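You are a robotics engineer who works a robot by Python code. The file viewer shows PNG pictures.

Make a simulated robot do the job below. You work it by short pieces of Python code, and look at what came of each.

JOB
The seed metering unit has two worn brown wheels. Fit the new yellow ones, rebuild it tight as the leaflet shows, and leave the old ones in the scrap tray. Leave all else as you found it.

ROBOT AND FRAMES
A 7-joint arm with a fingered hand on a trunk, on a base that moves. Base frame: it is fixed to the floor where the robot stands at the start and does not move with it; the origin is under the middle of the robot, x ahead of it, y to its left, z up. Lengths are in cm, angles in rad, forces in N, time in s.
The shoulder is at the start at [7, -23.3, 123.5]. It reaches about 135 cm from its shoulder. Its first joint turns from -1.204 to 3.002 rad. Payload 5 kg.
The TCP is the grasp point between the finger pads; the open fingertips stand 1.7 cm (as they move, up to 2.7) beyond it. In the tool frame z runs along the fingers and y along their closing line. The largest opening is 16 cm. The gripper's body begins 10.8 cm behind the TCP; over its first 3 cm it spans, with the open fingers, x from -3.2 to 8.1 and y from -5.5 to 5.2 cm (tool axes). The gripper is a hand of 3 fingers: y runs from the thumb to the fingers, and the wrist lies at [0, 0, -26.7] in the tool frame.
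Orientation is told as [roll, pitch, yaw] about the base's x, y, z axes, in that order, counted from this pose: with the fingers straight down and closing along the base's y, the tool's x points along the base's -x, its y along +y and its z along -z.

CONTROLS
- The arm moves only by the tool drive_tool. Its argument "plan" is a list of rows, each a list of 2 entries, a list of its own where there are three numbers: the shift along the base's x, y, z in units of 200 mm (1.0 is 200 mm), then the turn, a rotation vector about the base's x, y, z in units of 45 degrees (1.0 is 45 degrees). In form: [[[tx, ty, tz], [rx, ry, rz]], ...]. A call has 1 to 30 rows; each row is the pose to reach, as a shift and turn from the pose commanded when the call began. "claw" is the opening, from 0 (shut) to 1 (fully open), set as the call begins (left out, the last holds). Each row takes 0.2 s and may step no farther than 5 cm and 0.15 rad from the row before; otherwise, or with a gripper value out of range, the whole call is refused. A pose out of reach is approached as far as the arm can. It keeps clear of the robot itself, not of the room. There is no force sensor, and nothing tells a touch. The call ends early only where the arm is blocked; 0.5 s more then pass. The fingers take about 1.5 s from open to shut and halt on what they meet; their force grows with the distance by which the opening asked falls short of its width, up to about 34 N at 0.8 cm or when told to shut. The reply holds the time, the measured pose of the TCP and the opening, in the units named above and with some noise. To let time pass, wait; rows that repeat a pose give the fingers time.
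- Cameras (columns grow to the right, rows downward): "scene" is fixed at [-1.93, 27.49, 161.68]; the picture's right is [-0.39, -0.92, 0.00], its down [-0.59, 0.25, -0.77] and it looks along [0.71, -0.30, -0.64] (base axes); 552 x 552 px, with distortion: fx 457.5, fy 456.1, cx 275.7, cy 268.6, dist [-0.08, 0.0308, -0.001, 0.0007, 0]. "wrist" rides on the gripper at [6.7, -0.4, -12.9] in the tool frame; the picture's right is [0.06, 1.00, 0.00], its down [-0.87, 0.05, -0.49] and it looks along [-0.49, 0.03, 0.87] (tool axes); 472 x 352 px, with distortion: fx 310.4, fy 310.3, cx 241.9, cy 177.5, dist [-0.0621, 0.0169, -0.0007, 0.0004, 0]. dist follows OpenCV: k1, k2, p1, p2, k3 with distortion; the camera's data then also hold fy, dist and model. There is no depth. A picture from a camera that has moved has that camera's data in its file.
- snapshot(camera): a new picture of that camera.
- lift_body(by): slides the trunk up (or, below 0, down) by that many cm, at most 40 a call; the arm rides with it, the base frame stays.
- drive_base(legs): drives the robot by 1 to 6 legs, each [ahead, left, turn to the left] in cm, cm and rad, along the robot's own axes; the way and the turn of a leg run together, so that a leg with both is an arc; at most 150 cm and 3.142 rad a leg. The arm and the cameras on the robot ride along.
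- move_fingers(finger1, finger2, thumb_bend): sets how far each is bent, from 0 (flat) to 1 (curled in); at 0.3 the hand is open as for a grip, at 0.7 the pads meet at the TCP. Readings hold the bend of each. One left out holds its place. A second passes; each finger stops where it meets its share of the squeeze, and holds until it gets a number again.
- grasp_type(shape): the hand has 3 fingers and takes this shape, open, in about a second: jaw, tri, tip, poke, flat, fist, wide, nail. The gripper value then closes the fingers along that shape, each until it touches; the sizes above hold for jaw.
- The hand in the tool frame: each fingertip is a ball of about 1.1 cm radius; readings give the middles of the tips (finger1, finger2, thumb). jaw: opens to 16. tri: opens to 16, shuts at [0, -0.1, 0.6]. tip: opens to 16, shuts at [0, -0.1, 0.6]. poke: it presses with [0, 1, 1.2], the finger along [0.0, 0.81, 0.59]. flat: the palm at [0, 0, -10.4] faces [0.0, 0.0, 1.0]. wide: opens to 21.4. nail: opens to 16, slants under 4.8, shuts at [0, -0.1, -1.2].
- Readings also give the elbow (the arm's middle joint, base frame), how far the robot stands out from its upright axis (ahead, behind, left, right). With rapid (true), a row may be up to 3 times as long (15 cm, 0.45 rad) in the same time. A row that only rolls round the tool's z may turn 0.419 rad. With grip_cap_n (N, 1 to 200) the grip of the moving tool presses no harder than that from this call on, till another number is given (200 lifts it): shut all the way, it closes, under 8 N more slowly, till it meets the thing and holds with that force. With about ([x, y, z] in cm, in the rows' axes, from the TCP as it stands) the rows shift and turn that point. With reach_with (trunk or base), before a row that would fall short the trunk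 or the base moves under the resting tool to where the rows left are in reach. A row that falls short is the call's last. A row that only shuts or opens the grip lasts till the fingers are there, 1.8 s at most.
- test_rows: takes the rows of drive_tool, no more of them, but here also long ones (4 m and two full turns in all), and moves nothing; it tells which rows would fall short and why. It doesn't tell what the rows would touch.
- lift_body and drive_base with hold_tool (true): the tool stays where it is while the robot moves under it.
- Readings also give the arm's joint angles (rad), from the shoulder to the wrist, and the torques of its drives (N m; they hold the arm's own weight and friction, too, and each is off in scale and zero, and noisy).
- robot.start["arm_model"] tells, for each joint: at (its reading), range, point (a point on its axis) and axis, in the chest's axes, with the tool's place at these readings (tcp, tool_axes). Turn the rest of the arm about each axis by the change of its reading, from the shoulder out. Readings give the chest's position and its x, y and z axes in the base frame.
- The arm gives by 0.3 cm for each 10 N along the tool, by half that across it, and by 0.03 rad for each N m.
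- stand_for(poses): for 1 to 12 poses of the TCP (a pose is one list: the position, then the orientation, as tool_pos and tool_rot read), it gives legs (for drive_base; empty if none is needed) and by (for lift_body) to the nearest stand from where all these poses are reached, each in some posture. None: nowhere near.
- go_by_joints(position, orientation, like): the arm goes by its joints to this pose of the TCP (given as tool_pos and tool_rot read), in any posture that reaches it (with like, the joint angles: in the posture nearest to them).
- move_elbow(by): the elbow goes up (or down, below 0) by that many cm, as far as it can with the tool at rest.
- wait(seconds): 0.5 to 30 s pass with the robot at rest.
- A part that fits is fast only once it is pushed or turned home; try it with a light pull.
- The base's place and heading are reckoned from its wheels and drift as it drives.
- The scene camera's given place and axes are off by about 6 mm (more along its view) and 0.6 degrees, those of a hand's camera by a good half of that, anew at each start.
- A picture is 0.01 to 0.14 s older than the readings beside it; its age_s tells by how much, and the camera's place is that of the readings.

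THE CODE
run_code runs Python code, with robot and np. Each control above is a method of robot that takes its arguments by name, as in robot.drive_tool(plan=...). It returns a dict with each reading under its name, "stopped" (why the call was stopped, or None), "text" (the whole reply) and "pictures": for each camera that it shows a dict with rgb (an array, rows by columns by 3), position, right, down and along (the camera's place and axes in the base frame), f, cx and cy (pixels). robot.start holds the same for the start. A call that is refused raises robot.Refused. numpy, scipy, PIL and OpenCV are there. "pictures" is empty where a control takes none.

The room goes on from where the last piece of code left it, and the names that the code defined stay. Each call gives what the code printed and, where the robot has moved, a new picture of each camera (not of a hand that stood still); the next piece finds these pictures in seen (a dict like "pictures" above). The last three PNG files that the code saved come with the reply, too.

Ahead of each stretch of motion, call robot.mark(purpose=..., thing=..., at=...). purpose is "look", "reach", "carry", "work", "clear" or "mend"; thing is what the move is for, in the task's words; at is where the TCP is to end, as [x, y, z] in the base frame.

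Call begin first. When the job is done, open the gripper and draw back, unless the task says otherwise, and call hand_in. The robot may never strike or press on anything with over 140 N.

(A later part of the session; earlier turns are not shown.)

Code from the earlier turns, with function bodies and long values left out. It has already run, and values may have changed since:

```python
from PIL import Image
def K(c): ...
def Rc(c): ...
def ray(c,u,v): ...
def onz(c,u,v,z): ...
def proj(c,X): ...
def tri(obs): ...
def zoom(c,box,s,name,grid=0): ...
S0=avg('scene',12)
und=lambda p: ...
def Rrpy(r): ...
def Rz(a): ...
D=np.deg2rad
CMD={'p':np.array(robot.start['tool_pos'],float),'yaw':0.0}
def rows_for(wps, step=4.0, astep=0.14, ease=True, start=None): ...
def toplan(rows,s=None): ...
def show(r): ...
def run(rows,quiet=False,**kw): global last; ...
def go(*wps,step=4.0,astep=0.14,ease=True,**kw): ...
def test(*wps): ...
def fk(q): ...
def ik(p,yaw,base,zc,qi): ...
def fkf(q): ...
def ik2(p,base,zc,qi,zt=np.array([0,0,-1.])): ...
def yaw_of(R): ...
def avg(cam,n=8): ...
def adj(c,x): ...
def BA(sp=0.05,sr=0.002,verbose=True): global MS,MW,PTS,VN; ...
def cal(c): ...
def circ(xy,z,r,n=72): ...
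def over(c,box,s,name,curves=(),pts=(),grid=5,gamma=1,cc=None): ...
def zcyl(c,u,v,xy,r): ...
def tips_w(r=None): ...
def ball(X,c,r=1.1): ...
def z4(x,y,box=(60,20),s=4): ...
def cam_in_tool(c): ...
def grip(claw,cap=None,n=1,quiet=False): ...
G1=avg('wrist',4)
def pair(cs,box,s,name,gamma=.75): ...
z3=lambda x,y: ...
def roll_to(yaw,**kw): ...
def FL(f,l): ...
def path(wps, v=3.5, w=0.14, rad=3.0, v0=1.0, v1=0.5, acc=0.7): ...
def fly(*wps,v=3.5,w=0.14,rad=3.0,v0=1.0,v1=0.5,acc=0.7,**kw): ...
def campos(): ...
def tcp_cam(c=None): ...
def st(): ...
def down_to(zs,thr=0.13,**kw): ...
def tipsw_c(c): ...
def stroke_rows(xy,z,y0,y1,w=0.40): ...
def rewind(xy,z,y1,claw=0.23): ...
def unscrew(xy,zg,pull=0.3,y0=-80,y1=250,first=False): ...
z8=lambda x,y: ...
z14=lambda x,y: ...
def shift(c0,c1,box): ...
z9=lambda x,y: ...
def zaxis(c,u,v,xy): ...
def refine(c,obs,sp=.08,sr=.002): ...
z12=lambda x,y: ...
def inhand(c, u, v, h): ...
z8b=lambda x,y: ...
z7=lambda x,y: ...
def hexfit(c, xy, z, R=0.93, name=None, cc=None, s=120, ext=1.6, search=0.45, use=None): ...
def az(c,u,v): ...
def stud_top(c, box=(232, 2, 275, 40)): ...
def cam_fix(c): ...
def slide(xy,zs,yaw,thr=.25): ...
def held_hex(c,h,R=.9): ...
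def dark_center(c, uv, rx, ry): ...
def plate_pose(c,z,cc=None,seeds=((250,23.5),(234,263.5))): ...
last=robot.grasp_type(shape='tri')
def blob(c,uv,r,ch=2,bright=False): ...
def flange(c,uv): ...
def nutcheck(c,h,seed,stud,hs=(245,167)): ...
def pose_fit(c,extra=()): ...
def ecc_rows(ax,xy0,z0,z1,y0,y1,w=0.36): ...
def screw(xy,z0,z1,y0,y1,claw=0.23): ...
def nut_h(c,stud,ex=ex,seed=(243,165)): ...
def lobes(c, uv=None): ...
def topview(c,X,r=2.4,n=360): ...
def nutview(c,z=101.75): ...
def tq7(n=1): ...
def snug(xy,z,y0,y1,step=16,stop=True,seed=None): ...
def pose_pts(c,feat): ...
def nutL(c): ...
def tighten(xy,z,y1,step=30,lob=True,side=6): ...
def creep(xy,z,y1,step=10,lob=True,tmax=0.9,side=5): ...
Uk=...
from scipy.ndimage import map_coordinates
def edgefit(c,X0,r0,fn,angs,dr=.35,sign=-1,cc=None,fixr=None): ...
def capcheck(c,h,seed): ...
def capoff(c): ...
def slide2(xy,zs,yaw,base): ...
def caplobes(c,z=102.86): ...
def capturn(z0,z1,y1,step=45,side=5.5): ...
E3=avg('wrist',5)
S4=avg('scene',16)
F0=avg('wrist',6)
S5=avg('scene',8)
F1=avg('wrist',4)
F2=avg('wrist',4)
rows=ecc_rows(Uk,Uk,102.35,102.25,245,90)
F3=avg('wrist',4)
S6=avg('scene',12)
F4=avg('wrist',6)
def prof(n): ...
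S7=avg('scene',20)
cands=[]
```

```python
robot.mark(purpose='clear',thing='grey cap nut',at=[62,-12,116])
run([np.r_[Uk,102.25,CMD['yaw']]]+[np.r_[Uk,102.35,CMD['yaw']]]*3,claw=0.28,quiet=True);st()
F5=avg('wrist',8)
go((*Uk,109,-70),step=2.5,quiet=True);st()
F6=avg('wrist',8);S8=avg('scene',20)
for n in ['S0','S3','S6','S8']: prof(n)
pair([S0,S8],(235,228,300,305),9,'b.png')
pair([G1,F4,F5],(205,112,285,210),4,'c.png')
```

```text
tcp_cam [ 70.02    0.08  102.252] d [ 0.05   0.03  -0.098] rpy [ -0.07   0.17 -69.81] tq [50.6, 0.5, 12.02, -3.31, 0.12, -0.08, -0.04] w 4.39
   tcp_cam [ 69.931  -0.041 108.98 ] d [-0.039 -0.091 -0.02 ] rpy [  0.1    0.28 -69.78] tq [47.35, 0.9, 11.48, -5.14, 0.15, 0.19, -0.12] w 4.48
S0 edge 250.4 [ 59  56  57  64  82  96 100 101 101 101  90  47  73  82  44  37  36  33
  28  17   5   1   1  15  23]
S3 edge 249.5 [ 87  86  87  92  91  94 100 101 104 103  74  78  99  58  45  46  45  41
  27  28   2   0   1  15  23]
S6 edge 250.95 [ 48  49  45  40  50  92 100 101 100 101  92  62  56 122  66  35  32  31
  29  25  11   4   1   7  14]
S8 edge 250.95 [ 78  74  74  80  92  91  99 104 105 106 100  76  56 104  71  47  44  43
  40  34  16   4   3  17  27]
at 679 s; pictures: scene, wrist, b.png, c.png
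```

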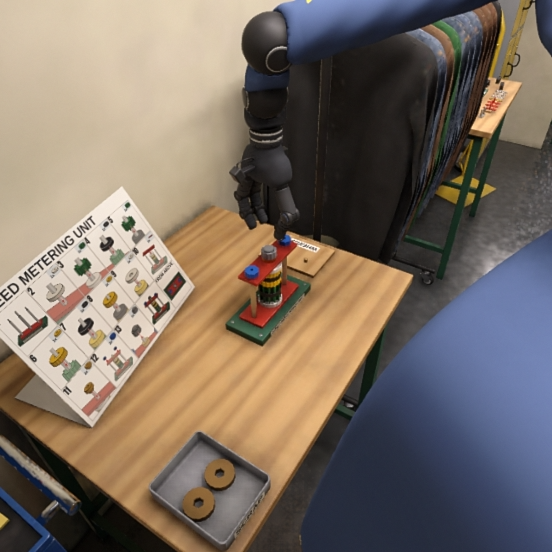

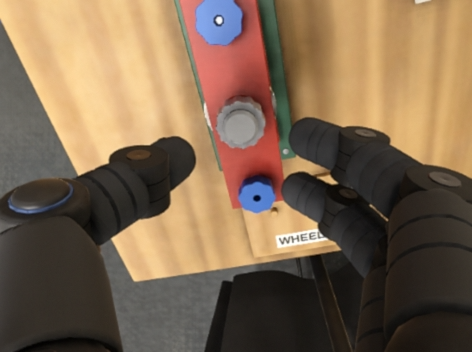

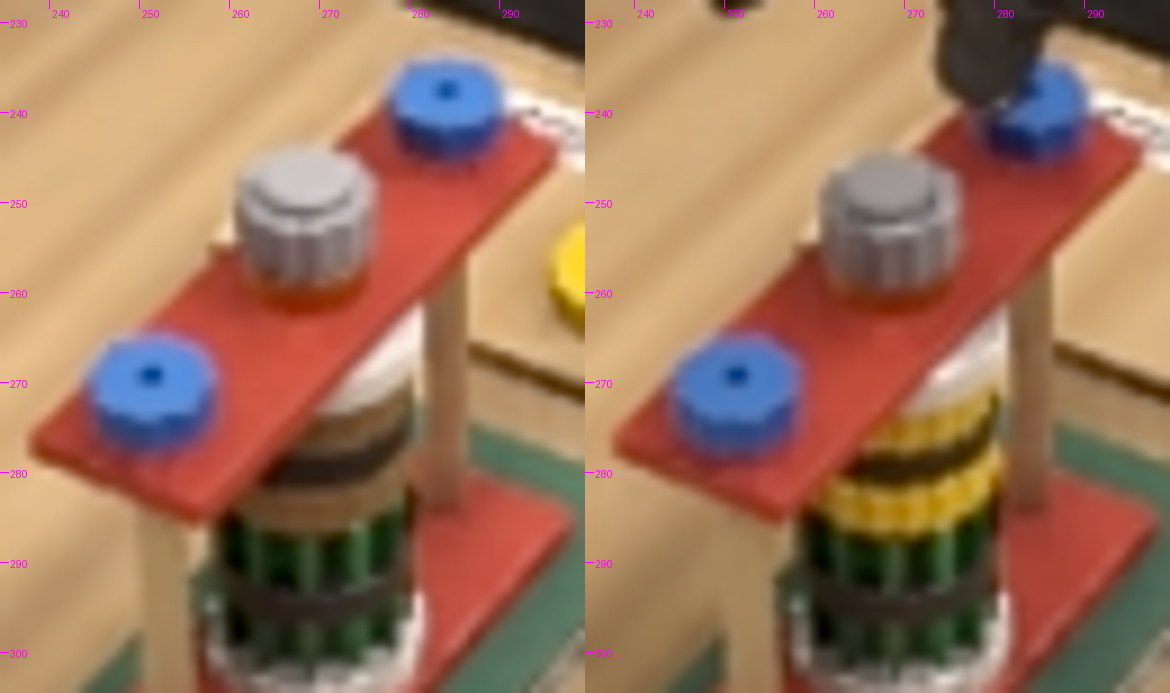

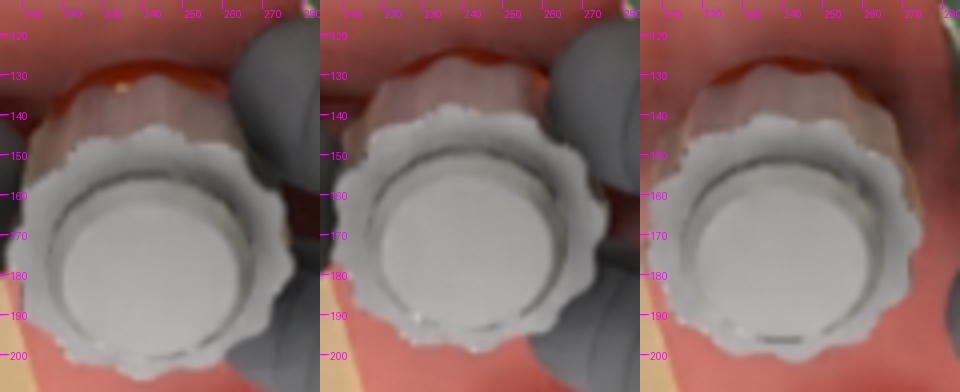

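```python
robot.mark(purpose='work',thing='grey cap nut',at=[69.97,0.05,102.45])
rows=stroke_rows(Uk,109,-70,200,w=0.36);n=len(rows)
for i,r in enumerate(rows):
    f=(i+1)/n;r[2]=109-(109-102.45)*(1-(1-f)**1.6)
run(rows,rapid=True,claw=0.28,quiet=True);st();S9=avg('scene',12);F7=avg('wrist',5)
grip(0.0,quiet=True,n=2);st();print(last['fingertips']);F8=avg('wrist',4)
Es,done=capturn(102.45,102.45,-70,step=45)
S10=avg('scene',12);F9=avg('wrist',6)
for n in ['S0','S6','S8','S9','S10']: prof(n)
pair([F4,F5,F8,F9],(205,112,285,210),4,'c.png')
```

```text
tcp_cam [ 69.755   0.106 102.507] d [-0.215  0.056  0.057] rpy [  -0.13   -0.05 -160.08] tq [46.33, 4.22, 6.7, -5.49, 0.0, 0.1, -0.1] w 4.49
   tcp_cam [ 69.81   -0.03  102.216] d [-0.16  -0.08  -0.234] rpy [  -0.2    -0.04 -159.89] tq [48.45, 4.51, 5.76, -6.99, -0.86, -0.56, -0.13] w 2.35
[[1.45, 2.07, 0.59], [-1.55, 1.97, 0.59], [0.0, -2.43, 0.52]]
155 lag -0.14 z 102.49 [47.49, 3.33, 7.98, -3.53, -1.22, 0.57, -0.17] [2.07, 1.97, -2.41]
110 lag -0.06 z 102.50 [46.82, 1.01, 10.31, -2.12, -0.37, 1.8, -0.24] [2.07, 1.97, -2.41]
65 lag -0.25 z 102.53 [46.46, 1.32, 10.07, -1.86, -0.12, 1.95, -0.03] [2.07, 1.97, -2.41]
20 lag -0.27 z 102.33 [48.16, -1.58, 12.79, -3.34, 1.51, 0.38, -0.2] [2.07, 1.97, -2.41]
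-25 lag -0.18 z 102.54 [48.76, -0.8, 13.24, -3.13, 1.55, -0.2, -0.4] [2.07, 1.97, -2.41]
-70 lag -0.38 z 102.42 [52.14, -1.1, 11.86, -3.73, 0.57, -1.59, -0.34] [2.07, 1.97, -2.41]
S0 edge 250.4 [ 59  56  57  64  82  96 100 101 101 101  90  47  73  82  44  37  36  33
  28  17   5   1   1  15  23]
S6 edge 250.95 [ 48  49  45  40  50  92 100 101 100 101  92  62  56 122  66  35  32  31
  29  25  11   4   1   7  14]
S8 edge 250.95 [ 78  74  74  80  92  91  99 104 105 106 100  76  56 104  71  47  44  43
  40  34  16   4   3  17  27]
S9 edge 250.95 [ 95  92  89  94 103  93  98 104 105 107 122 110  58  69  83  49  43  43
  40  33  14   4   2  13  22]
S10 edge 250.5 [ 47  48  43  38  57  94 101 100 100 101  96  53  63 107  52  36  36  34
  31  33   8   2   1   7  14]
at 689 s; pictures: scene, wrist, c.png
```

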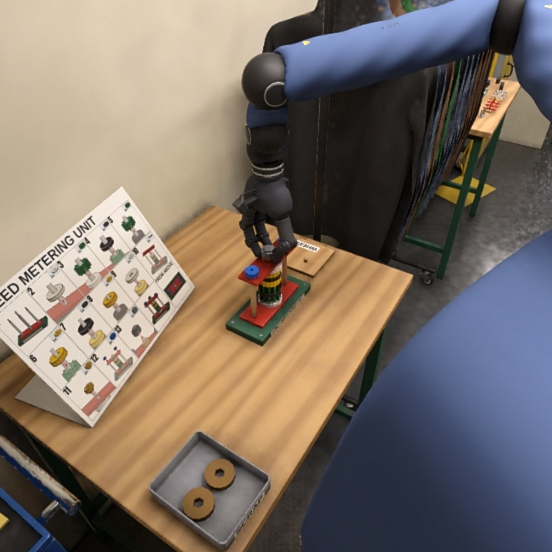

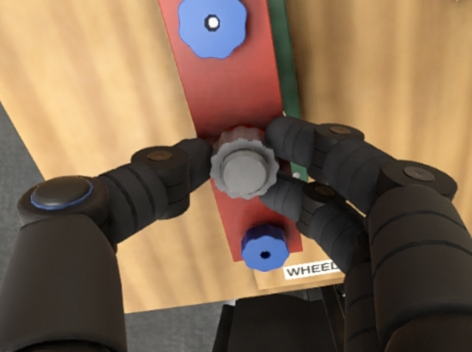

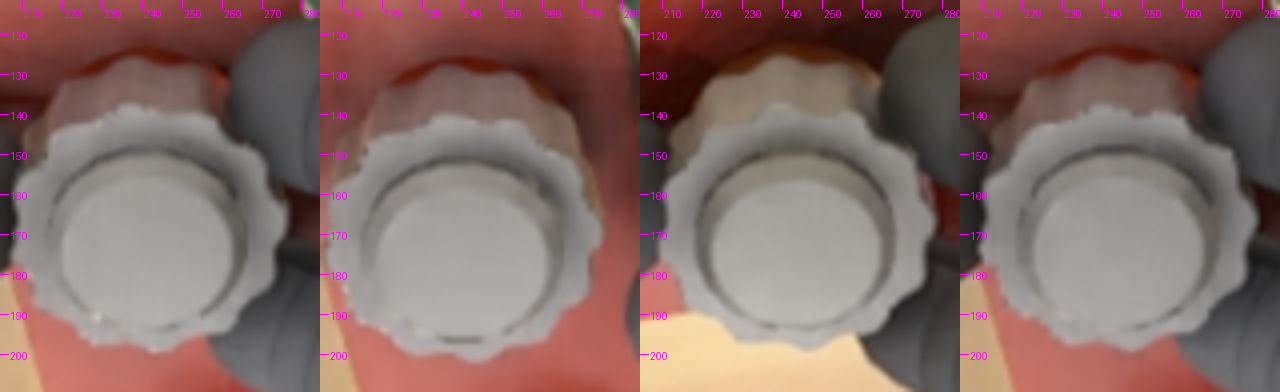

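```python
robot.mark(purpose='work',thing='grey cap',at=[69.97,0.05,102.3])
run([np.r_[Uk,102.25,D(-70)],np.r_[Uk,102.05,D(-66)],np.r_[Uk,101.95,D(-58)],np.r_[Uk,101.95,D(-50)],np.r_[Uk,101.95,D(-50)]],quiet=True);st();print(last['fingertips'])
S11=avg('scene',10);zc=tcp_cam(avg('wrist',3))[0][2]
run([np.r_[Uk,zc,D(-50)],np.r_[Uk,zc+0.22,D(-50)],np.r_[Uk,zc+0.22,D(-50)]],quiet=True);st()
S12=avg('scene',10)
robot.mark(purpose='clear',thing='grey cap',at=[69.97,0.05,109])
run([np.r_[Uk,zc,D(-50)]]*4,claw=0.28,quiet=True);st()
go((*Uk,110,-50),step=2.5,quiet=True);st()
S13=avg('scene',16)
for n in ['S0','S8','S10','S11','S12','S13']: prof(n)
pair([S0,S13],(235,228,300,305),9,'b.png')
```

```text
tcp_cam [ 69.964  -0.143 102.286] d [-0.006 -0.193  0.336] rpy [ -0.02  -0.03 -50.47] tq [43.25, -1.13, 9.77, -3.48, 1.89, -0.9, -0.04] w 2.33
[[1.45, 2.07, 0.59], [-1.56, 1.83, 0.59], [0.0, -2.41, 0.37]]
   tcp_cam [ 69.857  -0.146 102.302] d [-0.113 -0.196 -0.204] rpy [ -0.13   0.   -50.5 ] tq [51.11, 0.34, 12.55, -3.97, 1.29, -0.83, -0.26] w 2.31
   tcp_cam [ 69.965   0.159 102.344] d [-0.005  0.109  0.059] rpy [ -0.03  -0.01 -49.96] tq [49.98, 0.86, 10.99, -3.29, 0.13, 0.07, -0.05] w 4.56
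   tcp_cam [ 70.055  -0.117 109.913] d [ 0.085 -0.167 -0.087] rpy [ -0.01   0.07 -49.86] tq [49.02, 1.55, 11.13, -5.14, -0.14, 0.19, 0.01] w 4.44
S0 edge 250.4 [ 59  56  57  64  82  96 100 101 101 101  90  47  73  82  44  37  36  33
  28  17   5   1   1  15  23]
S8 edge 250.95 [ 78  74  74  80  92  91  99 104 105 106 100  76  56 104  71  47  44  43
  40  34  16   4   3  17  27]
S10 edge 250.5 [ 47  48  43  38  57  94 101 100 100 101  96  53  63 107  52  36  36  34
  31  33   8   2   1   7  14]
S11 edge 250.95 [110 109 102  90  88  92  99 103 103 104 115 106  69 108  92  67  63  61
  57  48  18   5   2  14  24]
S12 edge 250.95 [110 107  98  86  88  93  98 103 104 104 113  99  68 108  92  67  63  61
  57  48  18   5   2  14  25]
S13 edge 250.95 [ 80  76  76  82  94  91  98 104 105 107 108  88  61 101  79  54  50  49
  45  37  15   3   2  18  28]
at 694 s; pictures: scene, wrist, b.png
```

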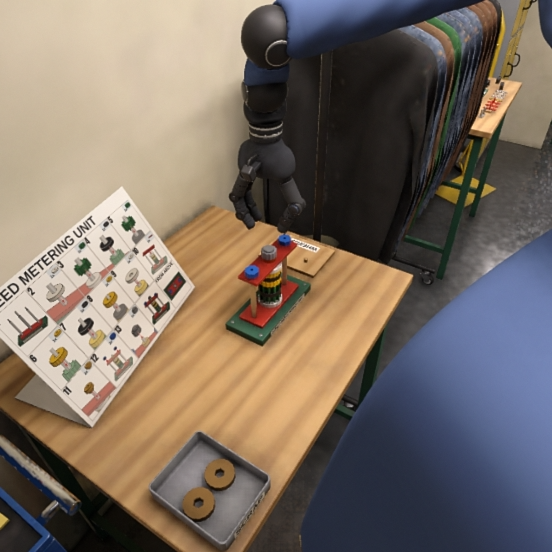

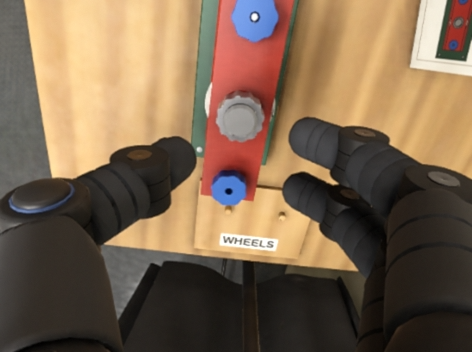

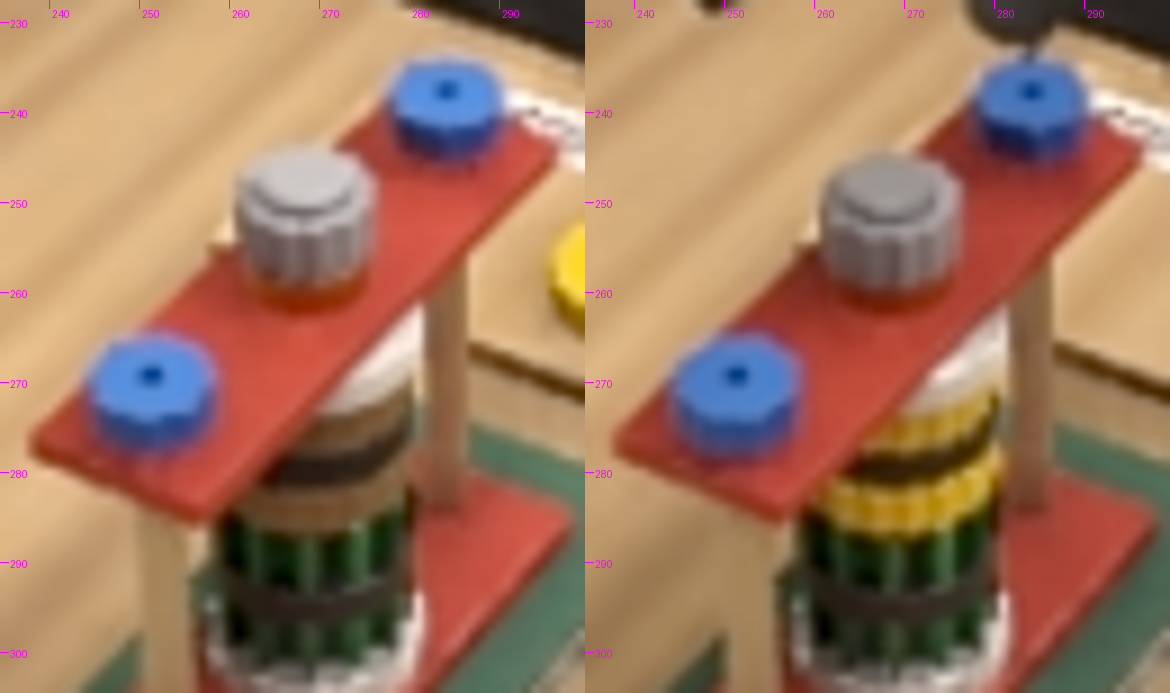

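```python
robot.mark(purpose='clear',thing='seed metering unit',at=[58,-20,120])
fly((68,-3,114,-42),(58,-20,120,0),claw=1.0,v=3.5,v1=0.8,quiet=True);st()
SF=avg('scene',20);WF=avg('wrist',4)
for uv in [(251.3,269),(284.2,237.5)]:
    print([blob(c,uv,3.2,1)[0].round(2) for c in (S0,SF)])
Image.fromarray(np.hstack([S0['rgb'],SF['rgb']])).save('a.png')
pair([S0,SF],(215,222,345,352),5,'b.png')
pair([S0,SF],(140,420,280,552),4,'c.png')
```

```text
tcp_cam [ 57.942 -19.939 119.984] d [-0.058  0.061 -0.016] rpy [-0.17 -0.03  0.14] tq [33.26, -9.15, 9.26, -6.32, -0.09, 0.17, -0.16] w 15.95
[array([251.13, 269.27]), array([251.19, 269.27])]
[array([284.03, 237.52]), array([284.08, 237.54])]
at 697 s; pictures: scene, wrist, a.png, b.png, c.png
```

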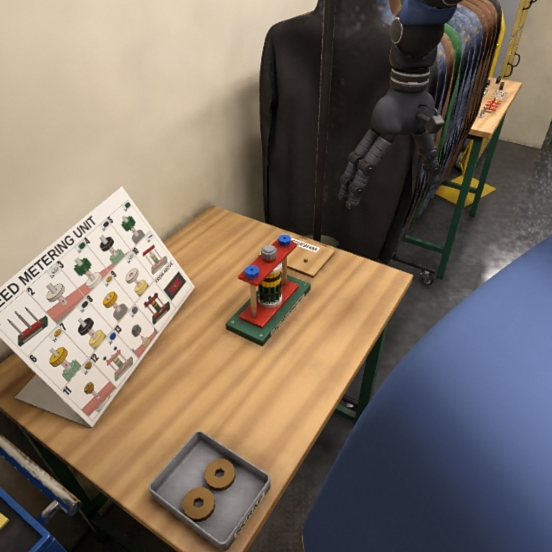

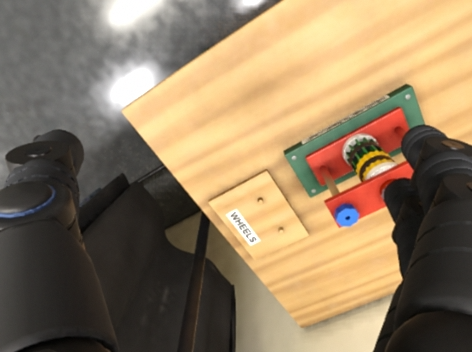

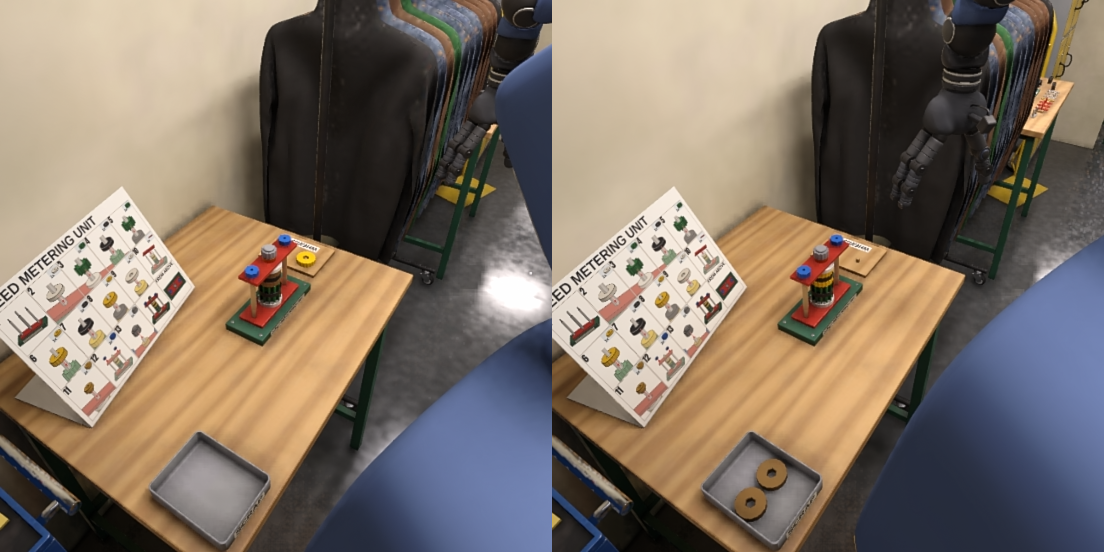

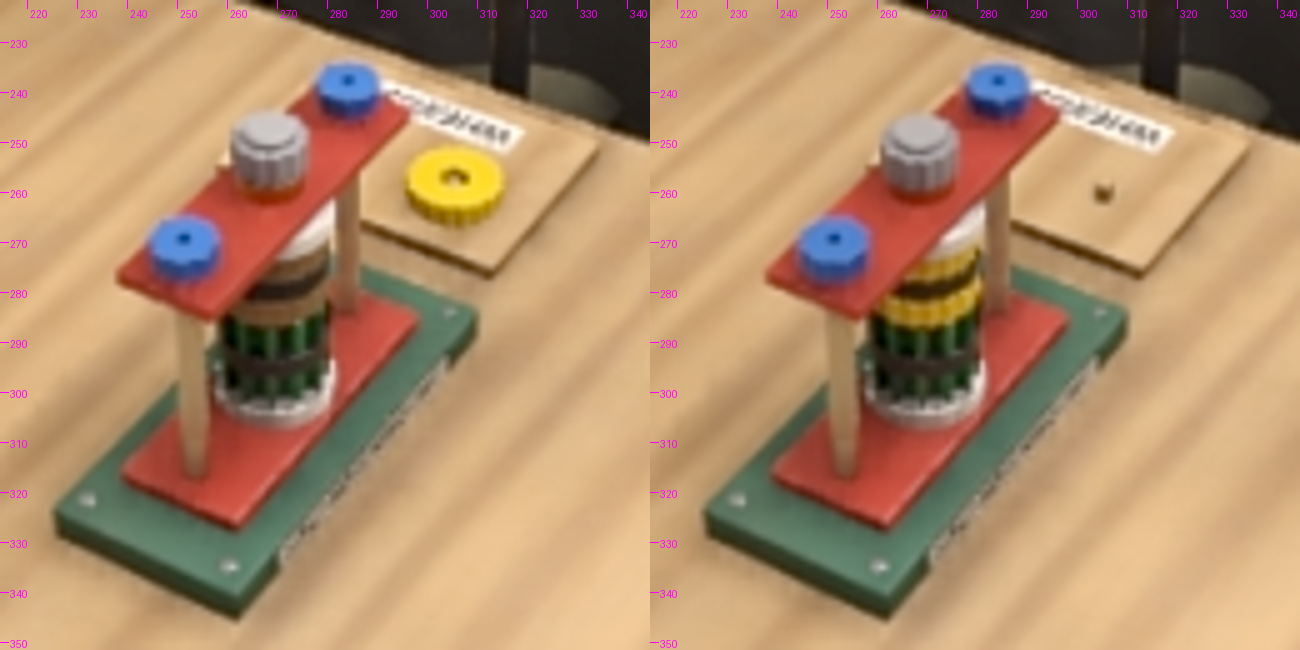

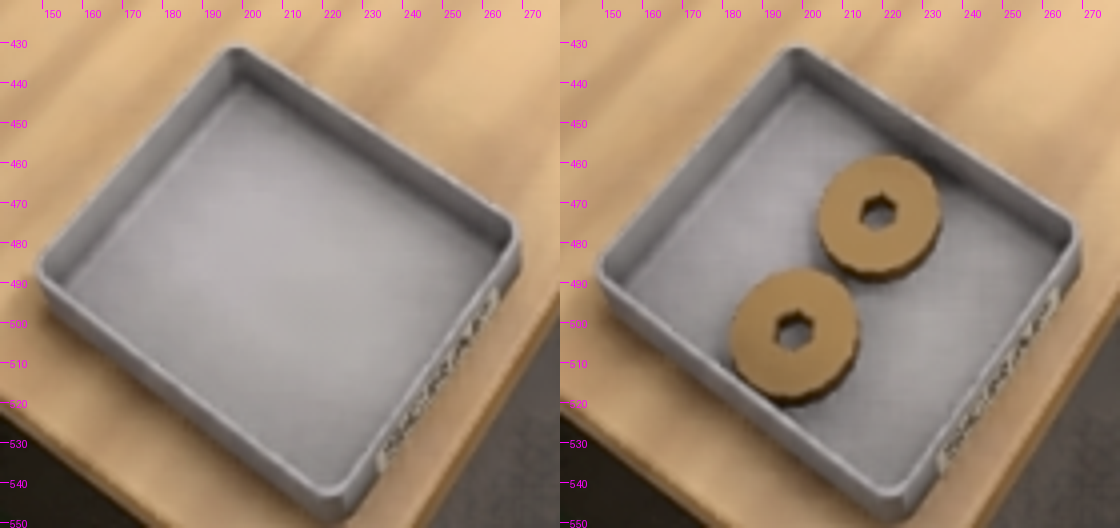

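Request:
hand_in()

```text
Handed in.
```

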